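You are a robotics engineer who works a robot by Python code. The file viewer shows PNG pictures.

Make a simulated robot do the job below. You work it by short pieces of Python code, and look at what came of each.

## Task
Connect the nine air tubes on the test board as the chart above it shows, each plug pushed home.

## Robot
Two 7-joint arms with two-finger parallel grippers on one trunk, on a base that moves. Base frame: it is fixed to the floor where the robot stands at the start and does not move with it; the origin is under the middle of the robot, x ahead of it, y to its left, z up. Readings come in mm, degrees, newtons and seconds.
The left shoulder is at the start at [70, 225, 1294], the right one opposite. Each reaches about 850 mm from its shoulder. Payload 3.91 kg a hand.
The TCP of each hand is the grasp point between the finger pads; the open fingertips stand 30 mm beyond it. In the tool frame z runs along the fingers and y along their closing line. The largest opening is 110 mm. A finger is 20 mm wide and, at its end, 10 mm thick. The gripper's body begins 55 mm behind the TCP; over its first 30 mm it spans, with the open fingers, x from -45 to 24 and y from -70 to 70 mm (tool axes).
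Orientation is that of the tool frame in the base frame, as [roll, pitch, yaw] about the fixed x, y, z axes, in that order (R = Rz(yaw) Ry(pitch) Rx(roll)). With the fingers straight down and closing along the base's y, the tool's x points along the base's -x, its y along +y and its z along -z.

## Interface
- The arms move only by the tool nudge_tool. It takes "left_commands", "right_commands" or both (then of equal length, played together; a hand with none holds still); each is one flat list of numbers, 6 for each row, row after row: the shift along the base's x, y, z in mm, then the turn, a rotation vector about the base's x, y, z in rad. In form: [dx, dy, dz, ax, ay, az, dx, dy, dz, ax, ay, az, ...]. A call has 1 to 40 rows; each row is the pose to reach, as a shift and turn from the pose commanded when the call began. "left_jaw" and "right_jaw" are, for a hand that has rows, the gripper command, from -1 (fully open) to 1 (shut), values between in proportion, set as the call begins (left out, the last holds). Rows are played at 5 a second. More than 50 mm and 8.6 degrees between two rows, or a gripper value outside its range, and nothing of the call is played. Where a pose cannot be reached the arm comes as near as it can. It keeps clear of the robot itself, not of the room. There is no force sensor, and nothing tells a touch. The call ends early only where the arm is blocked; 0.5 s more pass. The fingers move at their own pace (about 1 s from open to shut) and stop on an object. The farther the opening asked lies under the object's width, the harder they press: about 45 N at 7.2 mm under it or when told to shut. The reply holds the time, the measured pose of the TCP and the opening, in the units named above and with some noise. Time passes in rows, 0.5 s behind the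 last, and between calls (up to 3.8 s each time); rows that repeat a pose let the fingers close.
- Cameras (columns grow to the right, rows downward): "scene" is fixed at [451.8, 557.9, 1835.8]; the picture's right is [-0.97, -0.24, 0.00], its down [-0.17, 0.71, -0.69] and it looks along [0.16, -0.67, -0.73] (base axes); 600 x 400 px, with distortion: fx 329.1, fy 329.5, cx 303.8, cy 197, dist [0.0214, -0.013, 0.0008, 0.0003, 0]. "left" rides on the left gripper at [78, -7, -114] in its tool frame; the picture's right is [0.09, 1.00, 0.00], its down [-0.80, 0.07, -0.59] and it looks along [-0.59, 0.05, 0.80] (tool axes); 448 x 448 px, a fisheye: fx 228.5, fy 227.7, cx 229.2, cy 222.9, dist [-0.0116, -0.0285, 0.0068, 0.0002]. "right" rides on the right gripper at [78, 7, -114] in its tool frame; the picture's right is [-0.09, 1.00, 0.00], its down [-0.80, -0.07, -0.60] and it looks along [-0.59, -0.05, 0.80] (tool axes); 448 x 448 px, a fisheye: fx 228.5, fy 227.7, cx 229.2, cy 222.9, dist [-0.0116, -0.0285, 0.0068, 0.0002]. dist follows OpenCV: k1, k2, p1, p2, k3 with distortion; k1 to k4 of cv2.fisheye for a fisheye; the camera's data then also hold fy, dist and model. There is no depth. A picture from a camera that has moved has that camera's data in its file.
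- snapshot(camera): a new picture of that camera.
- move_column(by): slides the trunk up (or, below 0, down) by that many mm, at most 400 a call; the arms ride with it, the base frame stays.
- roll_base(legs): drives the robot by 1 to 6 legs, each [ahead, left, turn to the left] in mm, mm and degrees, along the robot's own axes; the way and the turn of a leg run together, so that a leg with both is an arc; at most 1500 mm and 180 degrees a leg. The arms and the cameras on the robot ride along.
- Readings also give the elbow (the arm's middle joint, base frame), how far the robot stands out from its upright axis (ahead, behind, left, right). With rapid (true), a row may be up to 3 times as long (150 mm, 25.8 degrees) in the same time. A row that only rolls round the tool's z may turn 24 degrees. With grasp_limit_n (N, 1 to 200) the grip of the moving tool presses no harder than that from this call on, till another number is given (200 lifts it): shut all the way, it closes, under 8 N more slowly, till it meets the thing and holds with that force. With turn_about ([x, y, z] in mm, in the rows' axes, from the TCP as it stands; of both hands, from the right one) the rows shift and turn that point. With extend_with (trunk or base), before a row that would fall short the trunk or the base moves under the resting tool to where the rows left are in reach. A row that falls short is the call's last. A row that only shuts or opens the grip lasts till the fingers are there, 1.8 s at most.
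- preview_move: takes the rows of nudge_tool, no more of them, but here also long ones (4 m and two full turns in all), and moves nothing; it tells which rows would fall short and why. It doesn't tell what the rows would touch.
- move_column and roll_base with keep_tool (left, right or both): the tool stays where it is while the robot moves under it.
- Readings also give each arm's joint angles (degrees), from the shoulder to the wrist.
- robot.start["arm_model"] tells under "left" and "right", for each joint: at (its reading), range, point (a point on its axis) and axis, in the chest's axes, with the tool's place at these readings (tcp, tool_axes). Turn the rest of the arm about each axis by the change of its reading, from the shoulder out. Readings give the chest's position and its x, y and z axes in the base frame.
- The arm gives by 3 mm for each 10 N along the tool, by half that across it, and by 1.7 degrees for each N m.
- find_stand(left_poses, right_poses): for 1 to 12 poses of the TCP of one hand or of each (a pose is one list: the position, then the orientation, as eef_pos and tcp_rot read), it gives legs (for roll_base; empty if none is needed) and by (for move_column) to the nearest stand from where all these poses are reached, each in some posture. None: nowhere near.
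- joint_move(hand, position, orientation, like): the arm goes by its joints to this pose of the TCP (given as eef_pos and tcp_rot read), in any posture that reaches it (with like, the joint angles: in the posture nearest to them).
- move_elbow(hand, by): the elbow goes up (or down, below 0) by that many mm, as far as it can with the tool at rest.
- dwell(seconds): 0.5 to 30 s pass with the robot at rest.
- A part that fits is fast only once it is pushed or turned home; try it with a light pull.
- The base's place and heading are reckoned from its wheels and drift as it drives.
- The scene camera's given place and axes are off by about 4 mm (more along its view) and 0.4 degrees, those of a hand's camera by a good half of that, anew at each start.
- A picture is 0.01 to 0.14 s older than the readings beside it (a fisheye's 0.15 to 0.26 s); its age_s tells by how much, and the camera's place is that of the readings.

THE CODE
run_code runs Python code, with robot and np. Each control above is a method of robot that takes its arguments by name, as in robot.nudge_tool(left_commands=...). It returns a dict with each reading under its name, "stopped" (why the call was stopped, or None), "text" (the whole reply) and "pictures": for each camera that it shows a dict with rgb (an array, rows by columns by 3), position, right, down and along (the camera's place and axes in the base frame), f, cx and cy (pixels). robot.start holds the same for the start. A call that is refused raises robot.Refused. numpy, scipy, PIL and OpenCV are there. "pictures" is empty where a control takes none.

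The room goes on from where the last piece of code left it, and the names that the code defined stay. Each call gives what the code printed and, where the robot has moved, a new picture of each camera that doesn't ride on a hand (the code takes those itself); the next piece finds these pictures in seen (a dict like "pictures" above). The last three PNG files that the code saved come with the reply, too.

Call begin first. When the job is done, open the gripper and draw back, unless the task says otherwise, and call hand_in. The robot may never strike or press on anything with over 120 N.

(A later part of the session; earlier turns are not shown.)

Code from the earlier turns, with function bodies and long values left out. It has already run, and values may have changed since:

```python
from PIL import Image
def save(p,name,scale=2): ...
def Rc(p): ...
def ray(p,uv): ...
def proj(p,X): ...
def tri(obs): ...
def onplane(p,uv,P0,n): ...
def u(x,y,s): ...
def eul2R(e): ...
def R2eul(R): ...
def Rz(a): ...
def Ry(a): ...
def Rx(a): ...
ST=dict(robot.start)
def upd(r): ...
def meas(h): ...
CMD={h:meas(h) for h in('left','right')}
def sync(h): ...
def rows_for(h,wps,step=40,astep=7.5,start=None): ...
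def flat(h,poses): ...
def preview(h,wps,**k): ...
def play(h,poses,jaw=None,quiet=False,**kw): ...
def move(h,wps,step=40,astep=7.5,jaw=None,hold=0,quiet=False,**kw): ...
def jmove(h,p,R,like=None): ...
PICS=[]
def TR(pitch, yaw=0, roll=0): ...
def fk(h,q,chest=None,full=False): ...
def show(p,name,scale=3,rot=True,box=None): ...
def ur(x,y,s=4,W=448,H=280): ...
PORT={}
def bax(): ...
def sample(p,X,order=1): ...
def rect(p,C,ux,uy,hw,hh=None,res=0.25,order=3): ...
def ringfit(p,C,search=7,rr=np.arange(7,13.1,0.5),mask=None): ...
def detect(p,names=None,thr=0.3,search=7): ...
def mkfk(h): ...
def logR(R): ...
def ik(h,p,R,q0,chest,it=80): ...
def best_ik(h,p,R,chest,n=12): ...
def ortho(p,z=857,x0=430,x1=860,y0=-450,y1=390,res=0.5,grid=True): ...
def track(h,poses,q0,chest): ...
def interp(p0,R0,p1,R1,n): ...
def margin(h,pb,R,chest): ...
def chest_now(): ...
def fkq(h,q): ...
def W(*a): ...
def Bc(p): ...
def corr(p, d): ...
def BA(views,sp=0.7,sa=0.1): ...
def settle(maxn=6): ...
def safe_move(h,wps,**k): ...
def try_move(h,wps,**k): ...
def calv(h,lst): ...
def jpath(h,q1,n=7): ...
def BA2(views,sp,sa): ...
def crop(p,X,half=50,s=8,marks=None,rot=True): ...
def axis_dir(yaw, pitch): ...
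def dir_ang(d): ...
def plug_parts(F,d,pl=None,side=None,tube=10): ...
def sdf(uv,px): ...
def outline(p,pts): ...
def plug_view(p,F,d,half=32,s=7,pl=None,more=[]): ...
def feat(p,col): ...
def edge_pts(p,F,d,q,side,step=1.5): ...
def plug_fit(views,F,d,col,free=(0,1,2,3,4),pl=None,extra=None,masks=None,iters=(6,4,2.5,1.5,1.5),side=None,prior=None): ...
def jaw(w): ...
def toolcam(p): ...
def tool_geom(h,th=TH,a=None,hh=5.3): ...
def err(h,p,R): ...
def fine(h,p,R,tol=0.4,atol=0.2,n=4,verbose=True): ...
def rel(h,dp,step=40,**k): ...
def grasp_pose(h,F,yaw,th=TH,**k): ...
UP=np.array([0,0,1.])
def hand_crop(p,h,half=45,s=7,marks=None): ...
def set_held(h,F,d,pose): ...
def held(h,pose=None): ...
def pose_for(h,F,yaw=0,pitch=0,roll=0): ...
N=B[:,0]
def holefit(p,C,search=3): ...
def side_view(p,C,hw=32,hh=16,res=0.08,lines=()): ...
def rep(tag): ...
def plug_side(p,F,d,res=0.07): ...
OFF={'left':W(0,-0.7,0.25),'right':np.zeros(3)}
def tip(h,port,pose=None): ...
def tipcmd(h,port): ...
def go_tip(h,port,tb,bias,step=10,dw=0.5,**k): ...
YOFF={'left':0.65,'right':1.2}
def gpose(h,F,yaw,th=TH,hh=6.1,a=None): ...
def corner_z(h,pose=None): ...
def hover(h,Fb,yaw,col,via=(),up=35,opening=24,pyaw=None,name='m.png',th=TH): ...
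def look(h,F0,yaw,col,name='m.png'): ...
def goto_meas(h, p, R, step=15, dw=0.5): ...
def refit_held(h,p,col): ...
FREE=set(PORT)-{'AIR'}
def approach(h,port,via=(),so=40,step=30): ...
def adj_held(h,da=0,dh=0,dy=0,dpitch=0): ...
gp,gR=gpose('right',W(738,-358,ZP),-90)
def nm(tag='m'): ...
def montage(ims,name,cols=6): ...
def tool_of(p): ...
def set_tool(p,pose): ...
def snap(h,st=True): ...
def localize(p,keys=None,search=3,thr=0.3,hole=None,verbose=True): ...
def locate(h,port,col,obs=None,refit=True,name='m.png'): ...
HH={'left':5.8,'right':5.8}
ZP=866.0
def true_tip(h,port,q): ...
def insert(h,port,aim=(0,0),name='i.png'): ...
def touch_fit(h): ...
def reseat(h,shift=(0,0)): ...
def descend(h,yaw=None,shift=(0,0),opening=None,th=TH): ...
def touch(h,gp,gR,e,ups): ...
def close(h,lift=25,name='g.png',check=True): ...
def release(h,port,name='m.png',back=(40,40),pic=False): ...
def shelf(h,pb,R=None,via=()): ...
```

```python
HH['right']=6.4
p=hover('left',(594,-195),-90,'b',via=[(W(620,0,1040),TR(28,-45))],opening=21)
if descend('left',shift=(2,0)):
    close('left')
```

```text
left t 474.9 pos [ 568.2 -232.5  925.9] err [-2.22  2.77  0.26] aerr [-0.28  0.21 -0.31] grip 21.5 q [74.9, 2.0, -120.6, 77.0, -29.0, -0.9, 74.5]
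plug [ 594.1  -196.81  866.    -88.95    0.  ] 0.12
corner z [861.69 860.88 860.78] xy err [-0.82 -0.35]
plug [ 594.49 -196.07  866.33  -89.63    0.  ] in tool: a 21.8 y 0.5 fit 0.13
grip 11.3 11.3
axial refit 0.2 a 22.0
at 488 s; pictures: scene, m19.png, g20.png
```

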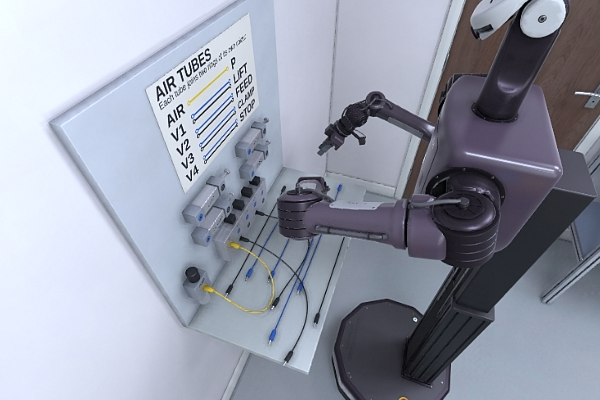

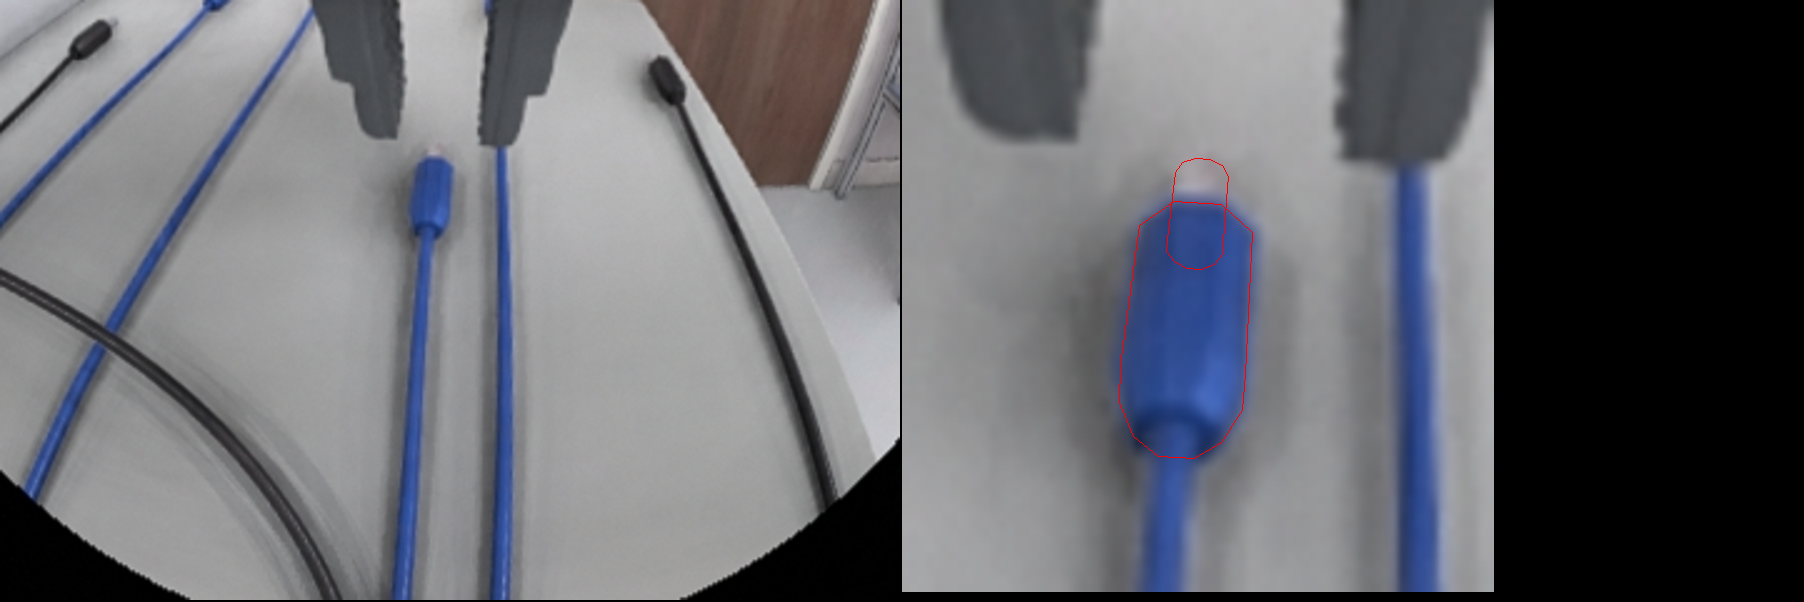

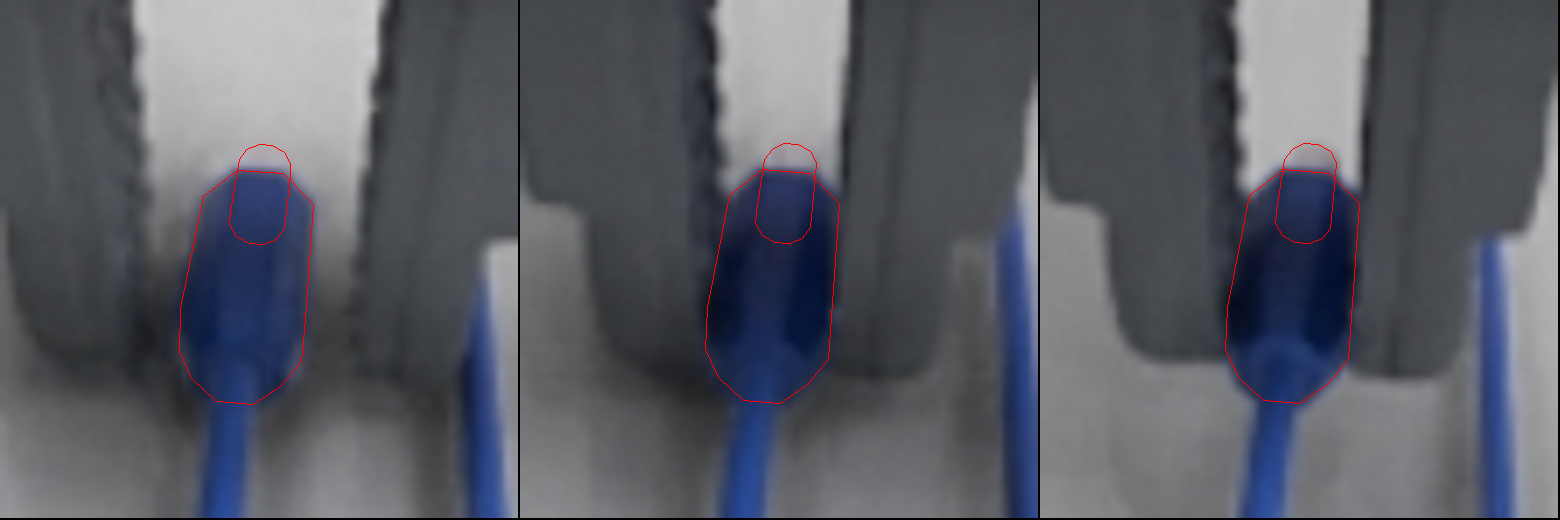

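```python
approach('left','V3b',via=[pose_for('left',W(560,-185,900),-90),pose_for('left',W(590,-165,990),-80),pose_for('left',W(700,-100,1000),-30)],so=35)
p=locate('left','V3b','b')
if insert('left','V3b'):
    release('left','V3b')
    shelf('left',(640,60,1090))
```

```text
left t 492.9 pos [ 726.1 -142.9 1010.4] err [-2.06  0.51  0.29] aerr [ 0.11  0.15 -0.37] grip 11.3 q [76.0, 6.8, -100.4, 75.2, -62.2, -36.5, 153.2]
axial refit -0.2 a 21.8
loc left ['V4b', 'V4k', 'V2b', 'V2k', 'V1b', 'V3b'] shift [-0.55 -0.28  0.38] [-0.01  0.03  0.06] res 0.18
OFF [-0.52  0.03 -0.32] tip [-24.99   0.08  -0.04] [-0.3 -0.1]
 fix ['V4b', 'V4k', 'V2b', 'V2k', 'V1b', 'V3b'] [-17.03  -0.41   0.05] [-2.29 -0.36  0.33]
 fix ['V4b', 'V4k', 'V2b', 'V2k', 'V1b', 'V3b'] [-14.17   0.12  -0.92] [-2.46 -0.24 -0.58]
 fix ['V4b', 'V4k', 'V2b', 'V2k', 'V1b'] [-10.33  -0.21  -0.32] [-1.7  -0.51 -0.45]
enter 0 [(-3.1, 2.0, 0.8), (-0.8, 1.9, 0.6), (1.8, -0.8, 2.8), (3.0, 0.2, 1.7), (5.7, 1.0, -0.4)]
push [ 7.7  8.3 13.4 13.7 13.7] at [13.73 -0.83  0.96] grip 11.3
pull [13.66 -0.78  0.96]
camera at home [12.57  0.13 -0.1 ] ['V4b', 'V4k', 'V2b', 'V2k', 'V1b']
GOOD
at 517 s; pictures: scene, m21.png, i22.png, o23.png
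```

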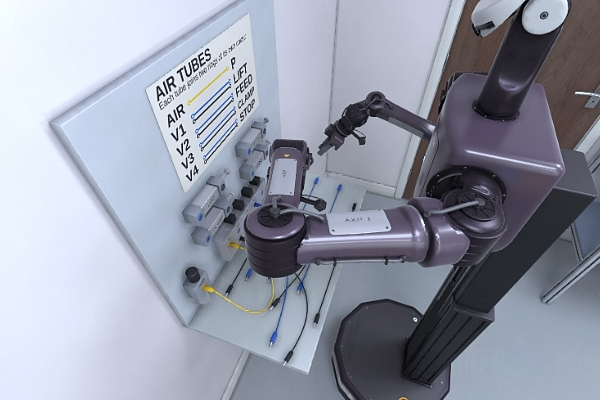

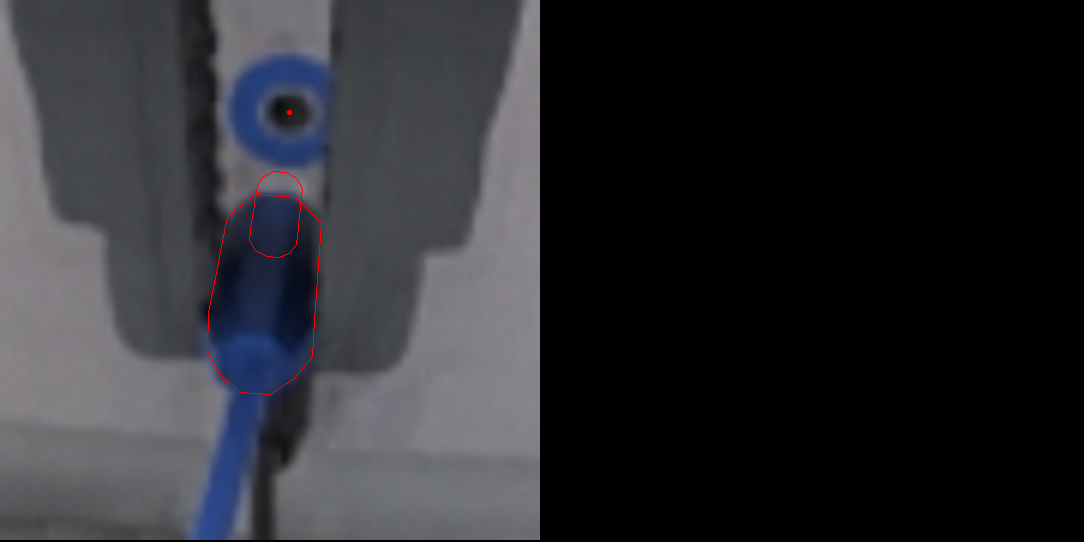

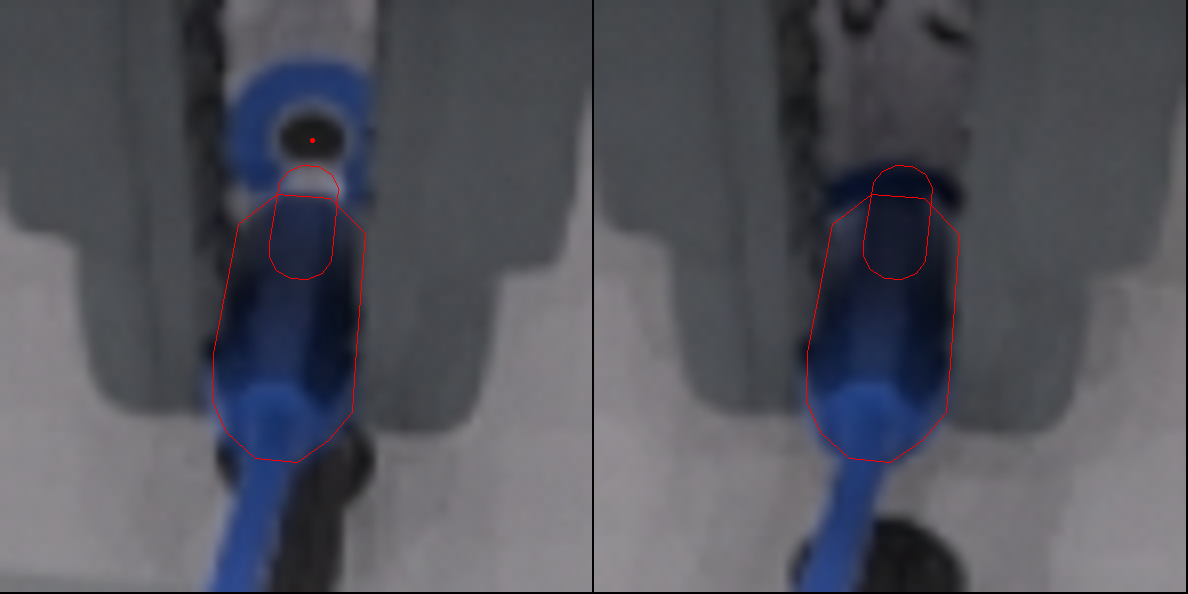

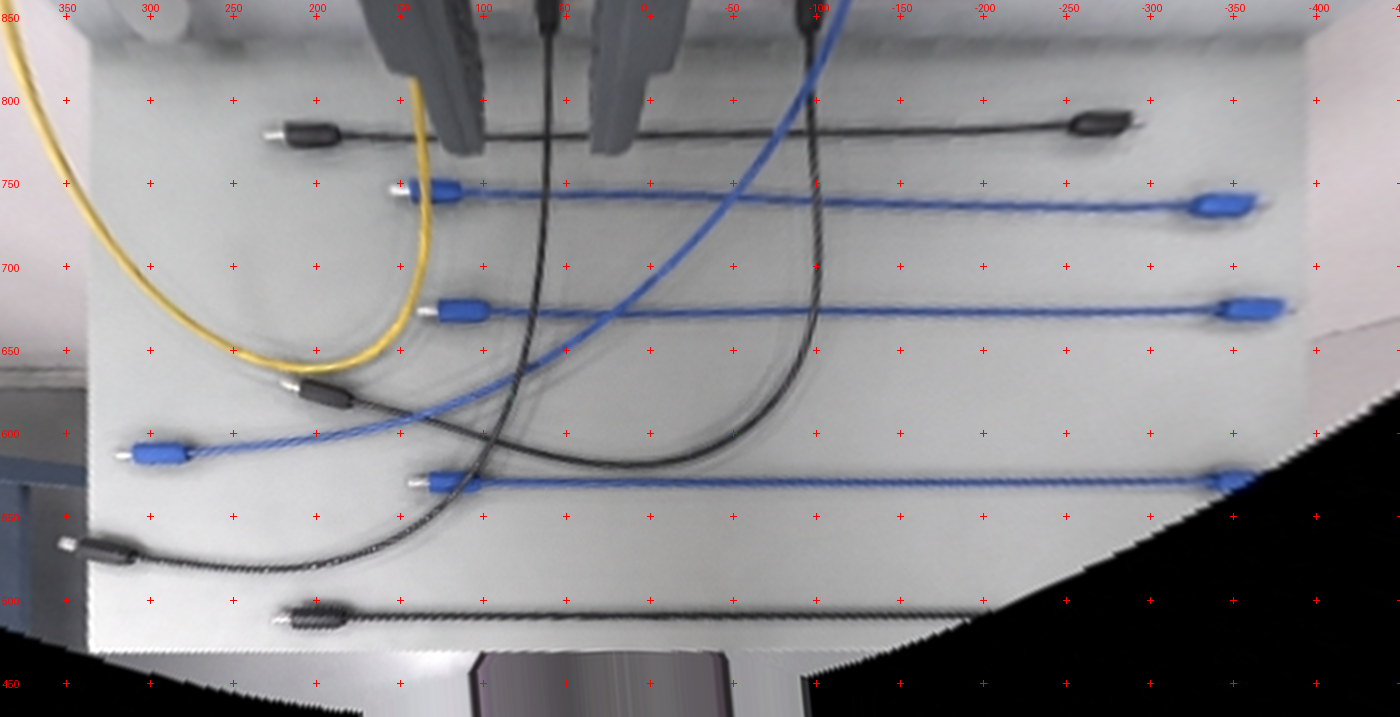

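```python
safe_move('left',[(W(620,330,1080),TR(30,10))],quiet=True)
p=hover('right',(572,-370),-90,'b',via=[(W(620,-370,990),TR(28,-45))])
if descend('right'):
    close('right')
```

```text
right t 522.3 pos [ 530.  -408.2  925.5] err [ 0.56 -1.46 -0.14] aerr [-0.18  0.2  -0.31] grip 24.4 q [-5.5, 31.2, -23.3, 101.8, 6.4, -96.2, 109.6]
plug [ 571.96 -368.59  866.    -89.7     0.  ] 0.12
corner z [862.79 860.59 860.6 ] xy err [ 1.5  -0.54]
plug [ 572.6  -367.55  866.88  -90.28    0.  ] in tool: a 21.6 y -1.2 fit 0.21
grip 11.1 11.1
axial refit 0.8 a 22.4
at 535 s; pictures: scene, m24.png, g25.png
```

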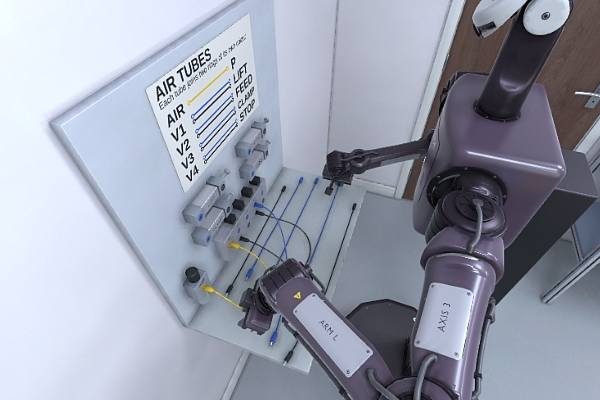

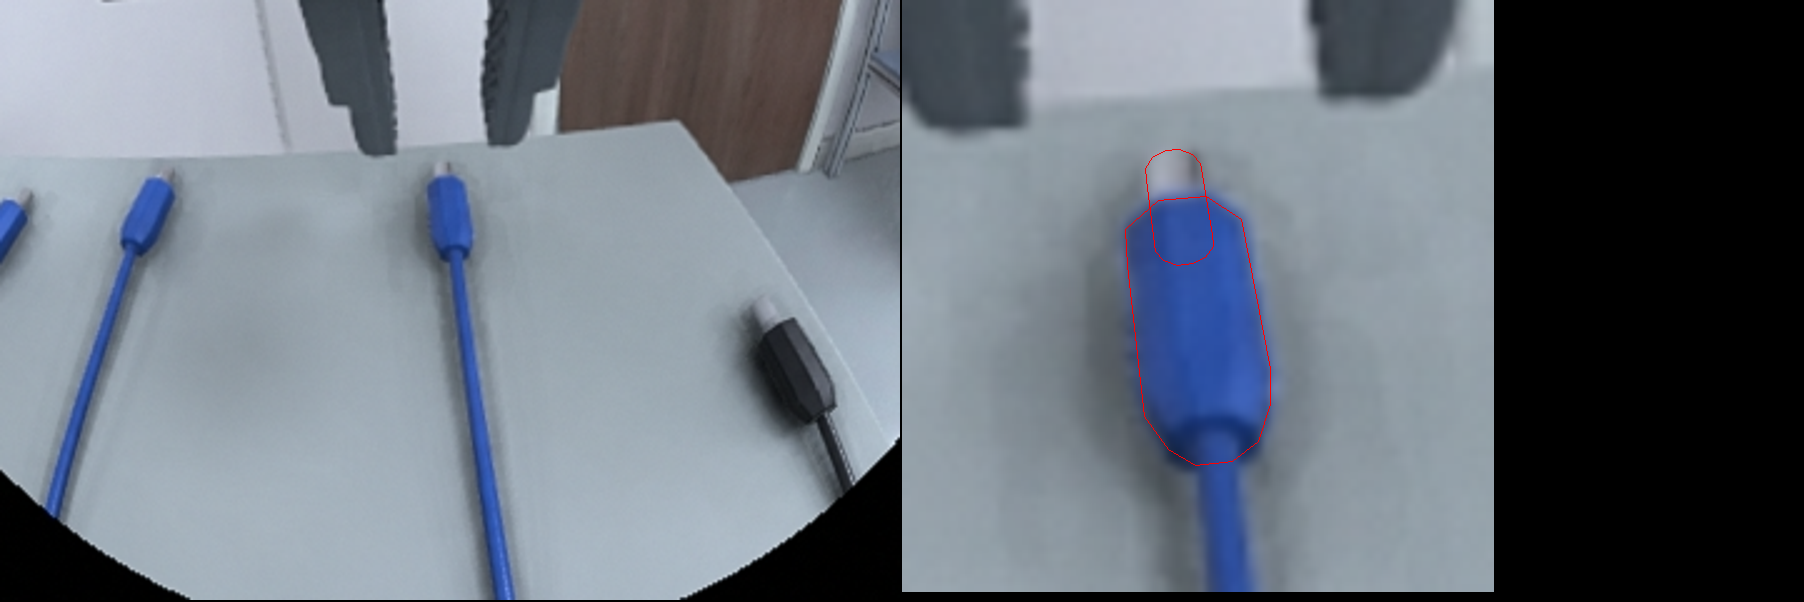

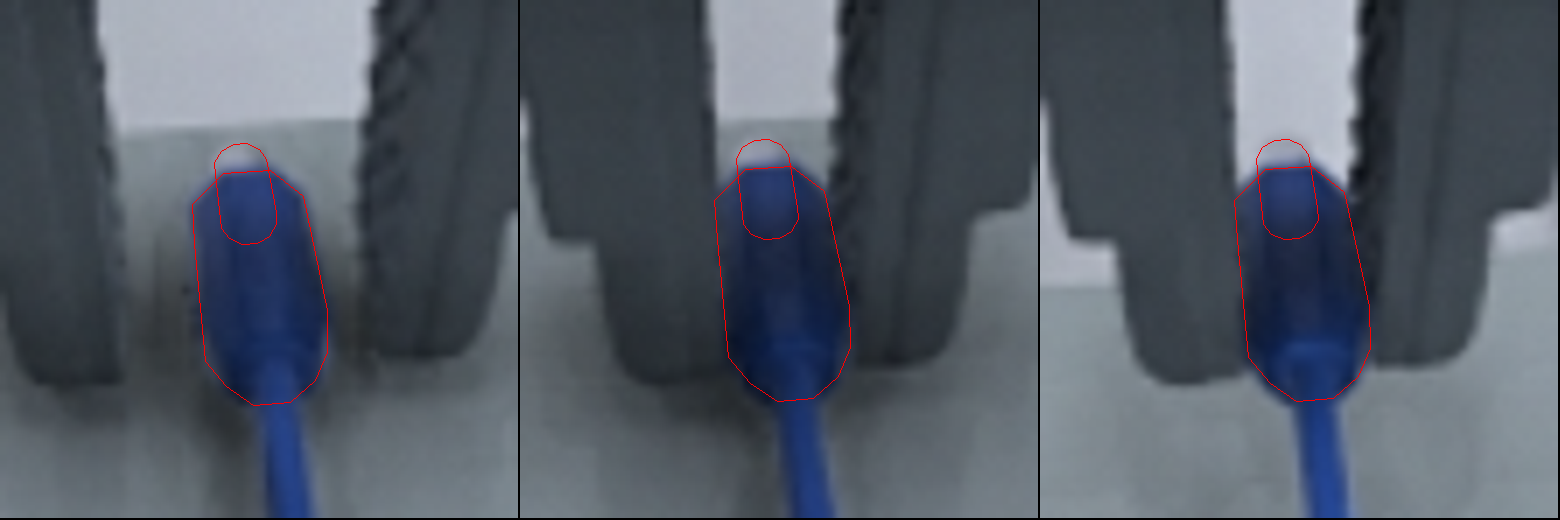

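```python
approach('right','V1b',via=[pose_for('right',W(590,-310,990),-80),pose_for('right',W(670,-130,1040),-35),pose_for('right',W(755,55,1025),0)],so=35)
p=locate('right','V1b','b')
if insert('right','V1b'):
    release('right','V1b')
    shelf('right',(640,-30,1090),via=[(W(680,20,1090),TR(25,10))])
```

```text
right t 539.2 pos [ 743.2  -24.3 1010.4] err [ 1.61 -0.79  0.86] aerr [-0.08  0.08  0.14] grip 11.1 q [34.8, -1.6, -52.1, 73.1, -21.1, -77.4, 72.3]
axial refit 0.2 a 22.6
loc right ['V4b', 'V4k', 'V2b', 'V2k', 'V1b'] shift [ 0.2  -0.02 -1.2 ] [0.03 0.03 0.1 ] res 0.06
OFF [ 0.82  0.9  -0.32] tip [-19.19  -0.     0.29] [ 0.1 -0.1]
 fix ['V4b', 'V2b', 'V2k', 'V1b'] [-17.81   1.55  -0.75] [ 0.98  0.65 -0.14]
 fix ['V4b', 'V2b', 'V2k'] [-13.18  -0.53  -0.46] [ 1.8   0.12 -0.6 ]
 fix ['V4b', 'V2b', 'V2k'] [-11.62  -0.3   -0.4 ] [ 0.76  0.08 -0.77]
enter 0 [(-2.1, -0.8, -0.5), (0.1, 0.5, 0.7), (2.8, 0.2, -0.3), (3.3, -0.5, -0.6), (6.8, -1.0, 0.6)]
push [ 7.6  8.3  9.1 14.3 14.4 14.4] at [14.37 -0.26  0.13] grip 11.1
pull [14.25 -0.14  0.17]
camera at home [12.65  0.1  -0.49] ['V4b', 'V2b', 'V2k']
GOOD
at 565 s; pictures: scene, m26.png, i27.png, o28.png
```

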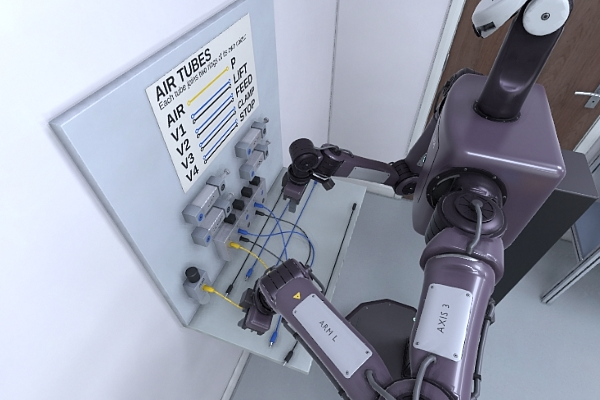

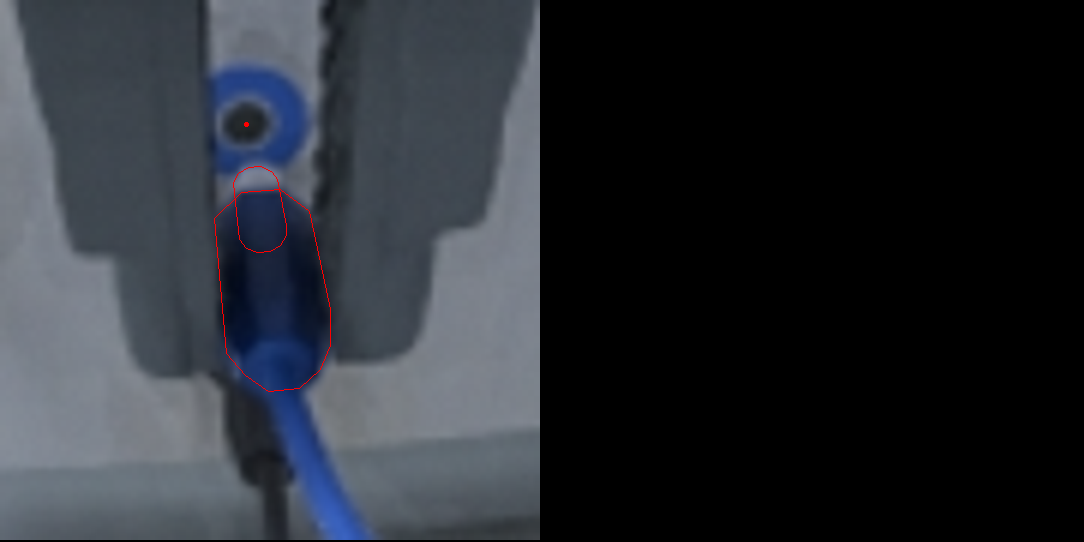

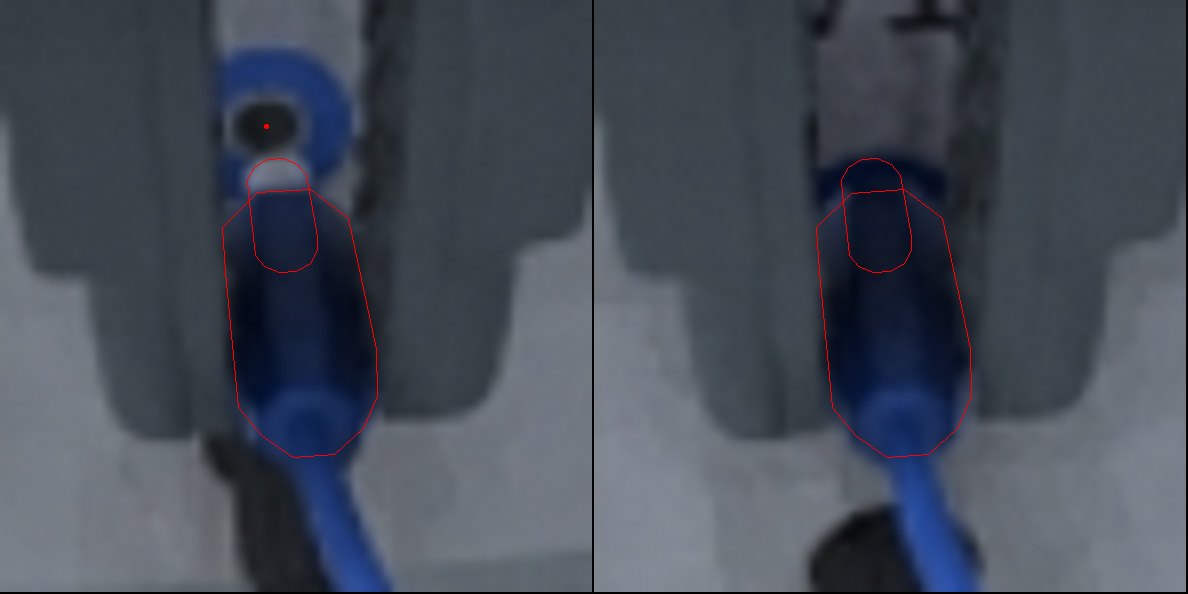

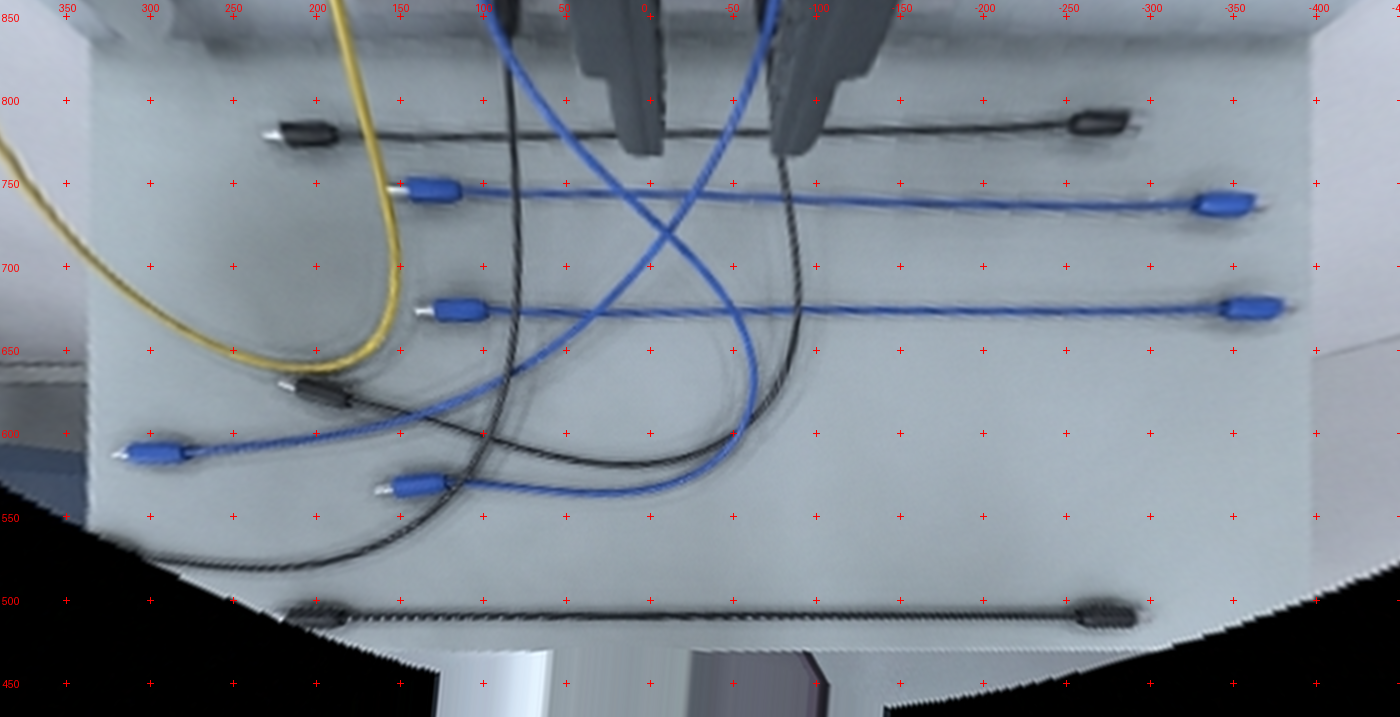

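```python
HH['right']=6.6
safe_move('right',[(W(680,-200,1050),TR(30,10)),(W(660,-400,1020),TR(35,10))],quiet=True)
print(ST['left_joint angles'])
gp,gR=gpose('left',W(490,215,ZP),90)
print(margin('left',Bc(gp),gR,chest_now()))
print(preview('left',[(W(560,280,1000),TR(28,45)),(gp+35*UP,gR),(gp,gR)]))
```

```text
PREVIEW right hand would fall short: row 7 (row 7: the arm would meet the robot's body; short by 28.0 mm and 1.0 degrees; another posture of the arm reaches the last pose; with extend_with the robot looks for a place from which the rows are in reach)
Traceback (most recent call last):
  File "code67", line 3, in <module>
    safe_move('right',[(W(680,-200,1050),TR(30,10)),(W(660,-400,1020),TR(35,10))],quiet=True)
    ~~~~~~~~~^^^^^^^^^^^^^^^^^^^^^^^^^^^^^^^^^^^^^^^^^^^^^^^^^^^^^^^^^^^^^^^^^^^^^^^^^^^^^^^^
  File "code22", line 13, in safe_move
    if 'every row' not in t: print('PREVIEW',t); raise RuntimeError('unreachable')
                                                 ^^^^^^^^^^^^^^^^^^^^^^^^^^^^^^^^^
RuntimeError: unreachable
at 565 s; pictures: scene
```

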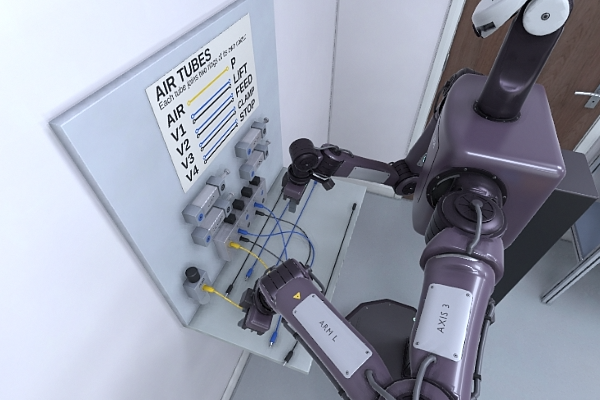

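```python
def first_ok(h,alts,**k):
    for i,w in enumerate(alts):
        t=preview(h,w)
        if 'every row' in t: move(h,w,**k); return i
        print(i,t[:170])
    raise RuntimeError('none')
first_ok('right',[[(W(680,-100,1040),TR(30,35)),(W(660,-400,1020),TR(35,25))],[(W(680,-100,1040),TR(35,55)),(W(660,-400,1020),TR(35,25))]])
print(ST['left_joint angles'])
gp,gR=gpose('left',W(490,215,ZP),90)
print(margin('left',Bc(gp),gR,chest_now()))
print(preview('left',[(W(560,280,1000),TR(28,45)),(gp+35*UP,gR),(gp,gR)]))
```

```text
0 right hand would fall short: row 6 (row 6: the arm would meet the robot's body; short by 15.0 mm and 6.0 degrees; another posture of the arm reaches the last pose; with e
1 right hand would fall short: row 1, 2, 3, 4, 5, 6, 7, 8, 9, 10, 11, 12, 13, 14, 15, 16, 17 (row 1: the arm would meet the robot's body; short by 5.0 mm and 3.0 degrees; a
Traceback (most recent call last):
  File "code68", line 8, in <module>
    first_ok('right',[[(W(680,-100,1040),TR(30,35)),(W(660,-400,1020),TR(35,25))],[(W(680,-100,1040),TR(35,55)),(W(660,-400,1020),TR(35,25))]])
    ~~~~~~~~^^^^^^^^^^^^^^^^^^^^^^^^^^^^^^^^^^^^^^^^^^^^^^^^^^^^^^^^^^^^^^^^^^^^^^^^^^^^^^^^^^^^^^^^^^^^^^^^^^^^^^^^^^^^^^^^^^^^^^^^^^^^^^^^^^^
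  File "code68", line 7, in first_ok
    raise RuntimeError('none')
RuntimeError: none
at 565 s; pictures: scene
```

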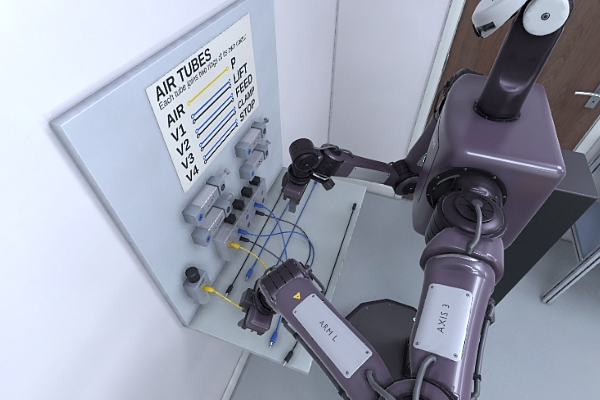

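```python
print(ST['right_joint angles'],Bc(ST['right_elbow']))
try:
    first_ok('right',[[(W(710,0,1070),TR(35,0)),(W(690,-200,1030),TR(35,-20)),(W(660,-400,1020),TR(35,0))],[(W(700,-30,1060),TR(40,-10)),(W(660,-400,1020),TR(35,-20))]])
except RuntimeError:
    r=upd(robot.move_elbow(hand='right',by=80)); print(r['stopped'],ST['right_joint angles'],Bc(ST['right_elbow']))
```

```text
[14.3, -4.7, -31.8, 104.5, -1.5, -111.9, 33.1] [ 341.77 -214.06 1122.7 ]
right t 569.1 pos [ 613.1 -471.8 1018.3] err [ 2.52  0.21 -1.7 ] aerr [-0.07  0.11  0.03] grip 24.3 q [-3.0, 3.6, 34.4, 106.5, -58.8, -62.7, 28.8]
at 569 s; pictures: scene
```

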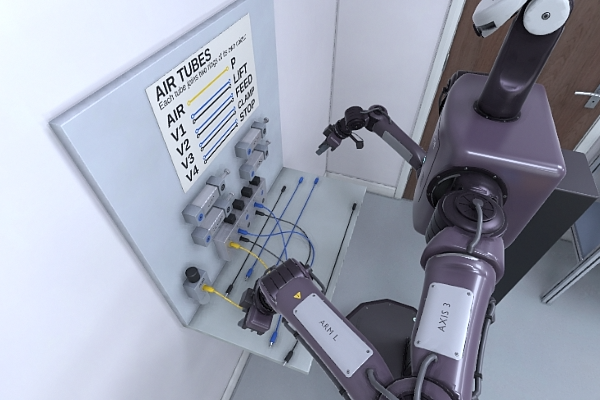

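```python
r=upd(robot.move_elbow(hand='right',by=30)); print(r['stopped'],ST['right_joint angles'],Bc(ST['right_elbow']))
print(ST['left_joint angles'],Bc(ST['left_elbow']))
gp,gR=gpose('left',W(490,215,ZP),90)
print(margin('left',Bc(gp),gR,chest_now()))
print(preview('left',[(W(560,280,1000),TR(28,45)),(gp+35*UP,gR),(gp,gR)]))
```

```text
None [-9.7, 23.9, 21.4, 106.8, -57.0, -51.2, 50.5] [ 222.99 -374.1  1137.6 ]
[89.2, 87.7, -110.6, 124.8, -47.6, -32.0, 126.0] [ 284.3   503.85 1400.8 ]
(np.float64(15.487912284237922), array([ -5.76,  31.18, -41.89, 105.12,  -6.25, -99.51, 141.18]), array([ 280.47,  317.21, 1144.96]))
left hand would fall short: row 5, 6, 7, 8, 9, 10, 11, 12, 13 (row 5: joint 5, 7 at its end (1 is at the shoulder); short by 9.0 mm and 3.0 degrees; another posture of the arm reaches the last pose; with extend_with the robot looks for a place from which the rows are in reach)
at 570 s; pictures: scene
```

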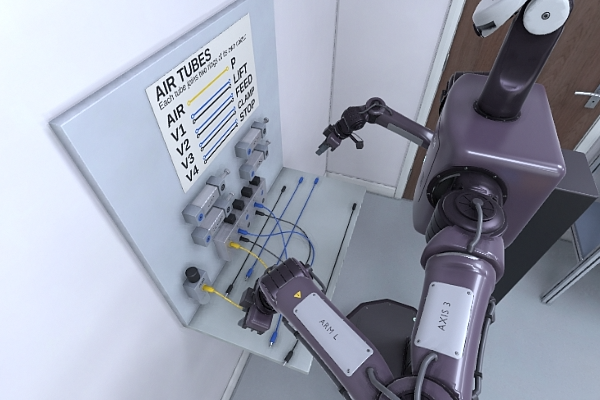

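```python
def elbow_to(h,z):
    r=upd(robot.move_elbow(hand=h,by=float(z-ST[h+'_elbow'][2]))); print('elbow',r['stopped'],ST[h+'_joint angles'],Bc(ST[h+'_elbow']))
safe_move('left',[(W(650,320,1030),TR(35,0))],quiet=True)
elbow_to('left',1140)
print(preview('left',[(W(560,280,1000),TR(28,45)),(gp+35*UP,gR),(gp,gR)]))
p=hover('left',(490,215),90,'k',via=[(W(560,280,1000),TR(28,45))])
```

```text
elbow None [81.2, 83.2, -115.5, 117.0, -23.9, -29.7, 105.7] [ 304.66  500.02 1392.6 ]
every row is in reach
left t 581.1 pos [506.5 133.6 926.7] err [-2.4   0.92  1.06] aerr [ 0.39 -0.13 -0.26] grip 24.4 q [-9.6, 29.9, -35.1, 112.0, -15.1, -104.8, 144.4]
plug [488.17 213.97 866.    90.07   0.  ] 0.12
at 582 s; pictures: scene, m29.png
```

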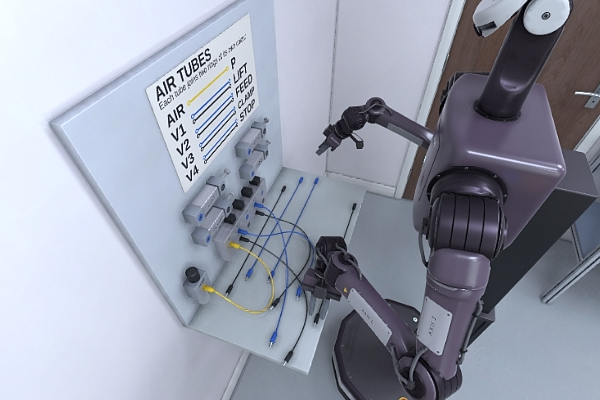

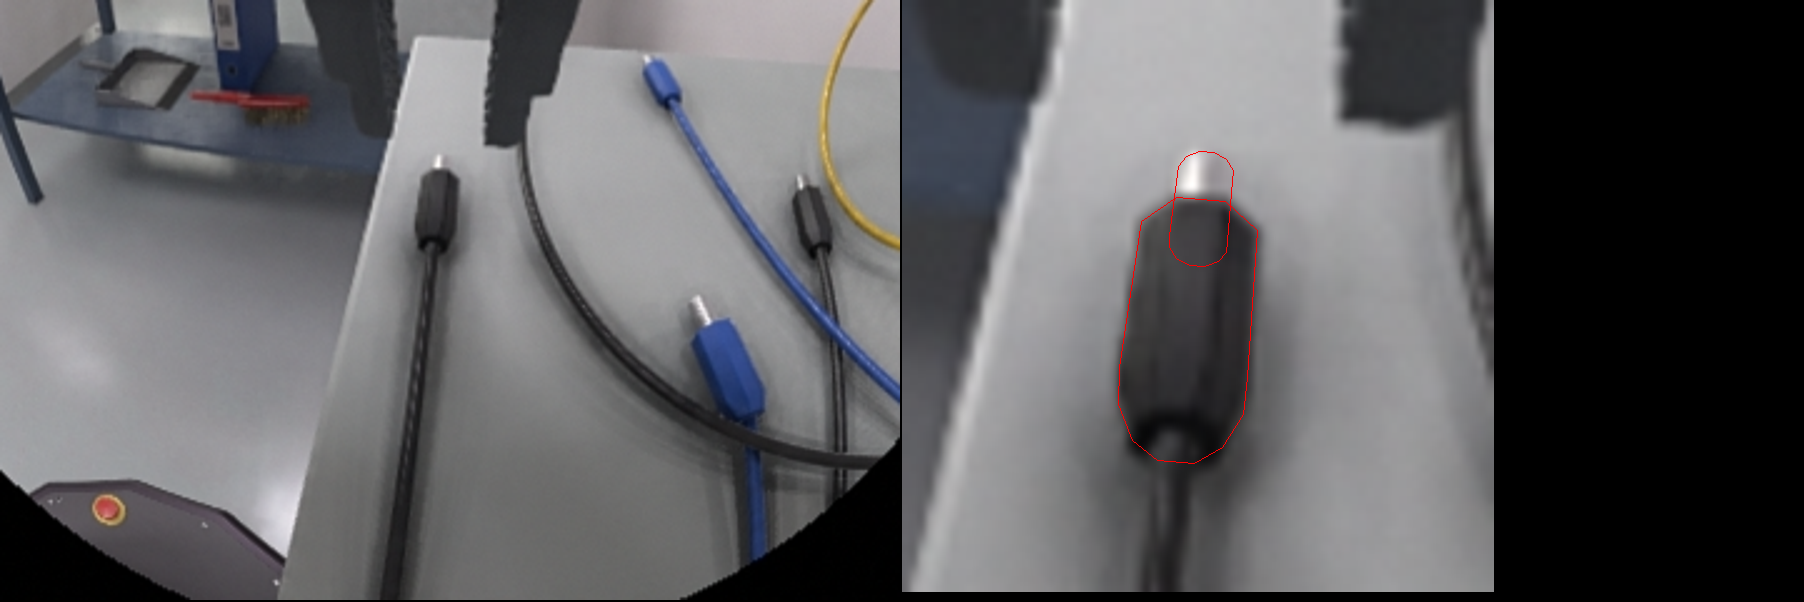

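```python
if descend('left',opening=22):
    close('left')
    approach('left','V2k',via=[pose_for('left',W(540,195,990),80),pose_for('left',W(670,95,1040),40),pose_for('left',W(770,0,1020),0)],so=30,step=25)
    p=locate('left','V2k','k'); show(p,nm('l'),box=(0,0,448,280),scale=3)
```

```text
corner z [860.87 860.85 860.79] xy err [ 0.25 -0.81]
plug [488.62 214.31 866.91  90.18   0.  ] in tool: a 24.0 y 1.2 fit 0.16
grip 11.3 11.3
axial refit 0.6 a 24.6
PREVIEW left hand would fall short: row 3 (row 3: joint 6 at its end (1 is at the shoulder); short by 3.0 mm and 0.0 degrees; another posture of the arm reaches the last pose; with extend_with the robot looks for a place from which the rows are in reach)
Traceback (most recent call last):
  File "code72", line 4, in <module>
    approach('left','V2k',via=[pose_for('left',W(540,195,990),80),pose_for('left',W(670,95,1040),40),pose_for('left',W(770,0,1020),0)],so=30,step=25)
    ~~~~~~~~^^^^^^^^^^^^^^^^^^^^^^^^^^^^^^^^^^^^^^^^^^^^^^^^^^^^^^^^^^^^^^^^^^^^^^^^^^^^^^^^^^^^^^^^^^^^^^^^^^^^^^^^^^^^^^^^^^^^^^^^^^^^^^^^^^^^^^^^^
  File "code48", line 18, in approach
    safe_move(h,list(via)+[pose_for(h,PORT[port]-so*N)],step=step,astep=6.5)
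    ~~~~~~~~~^^^^^^^^^^^^^^^^^^^^^^^^^^^^^^^^^^^^^^^^^^^^^^^^^^^^^^^^^^^^^^^
  File "code22", line 13, in safe_move
    if 'every row' not in t: print('PREVIEW',t); raise RuntimeError('unreachable')
                                                 ^^^^^^^^^^^^^^^^^^^^^^^^^^^^^^^^^
RuntimeError: unreachable
at 595 s; pictures: scene, g30.png
```

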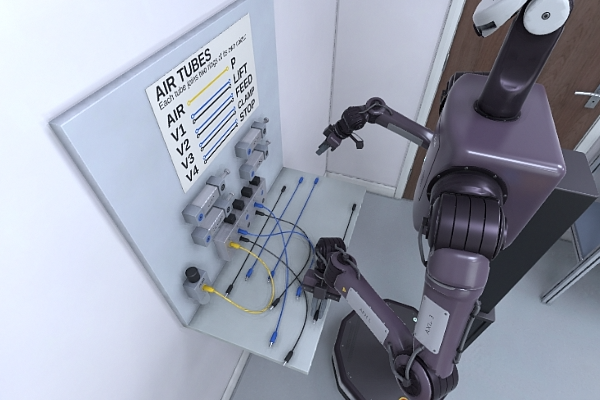

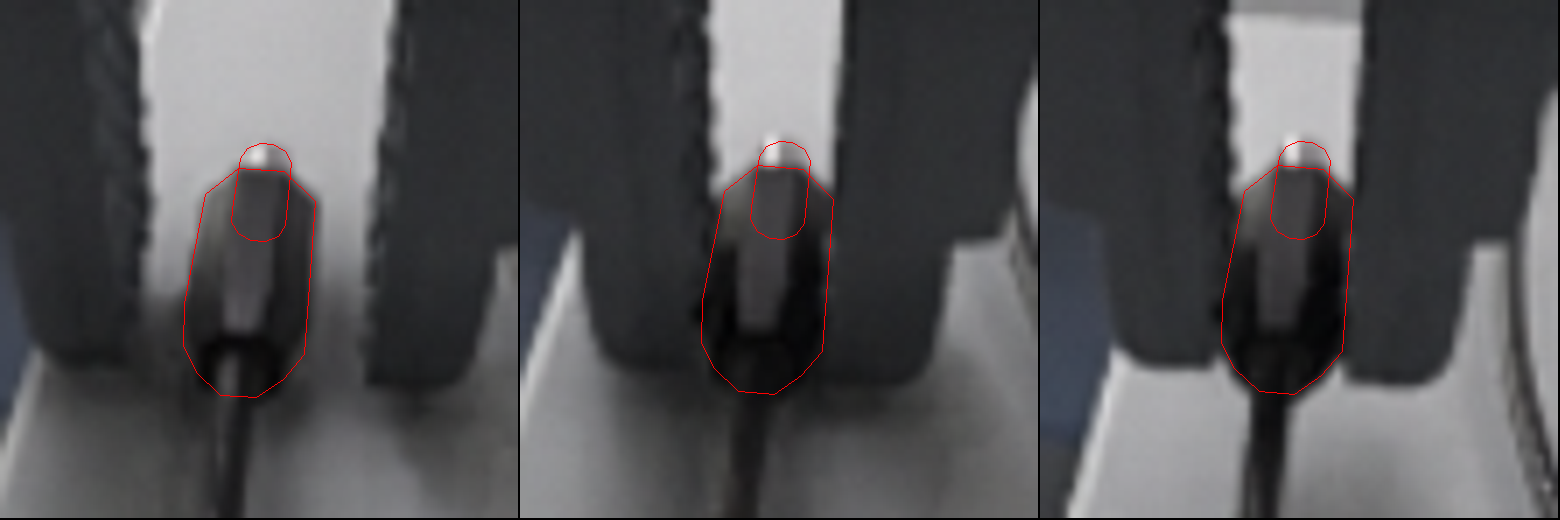

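```python
def carry(h,port,alts,so=35,step=25):
    OFF[h]=np.zeros(3)
    return first_ok(h,[[pose_for(h,W(*v[:3]),*v[3:]) for v in via]+[pose_for(h,PORT[port]-so*N)] for via in alts],step=step,astep=6.5)
carry('left','V2k',[[(530,200,960,60),(660,105,1030,20),(770,0,1020,0)],[(520,205,930,50),(660,105,1030,10),(770,0,1020,0)]],so=30)
p=locate('left','V2k','k'); show(p,nm('l'),box=(0,0,448,280),scale=3)
```

```text
left t 600.0 pos [737.1 -81.2 964.7] err [-0.15  2.86 -3.4 ] aerr [-0.03 -0.3   0.09] grip 11.3 q [30.4, 15.4, -50.6, 82.1, -30.3, -68.4, 80.4]
axial refit -0.2 a 24.4
loc left ['V4k'] shift [ 0.16 -0.06  0.44] [-0.01 -0.   -0.01] res 0.0
OFF [-0.16 -0.72  0.66] tip [-17.78   1.96  -2.51] [0.1 0.3]
at 601 s; pictures: scene, m31.png, l32.png
```

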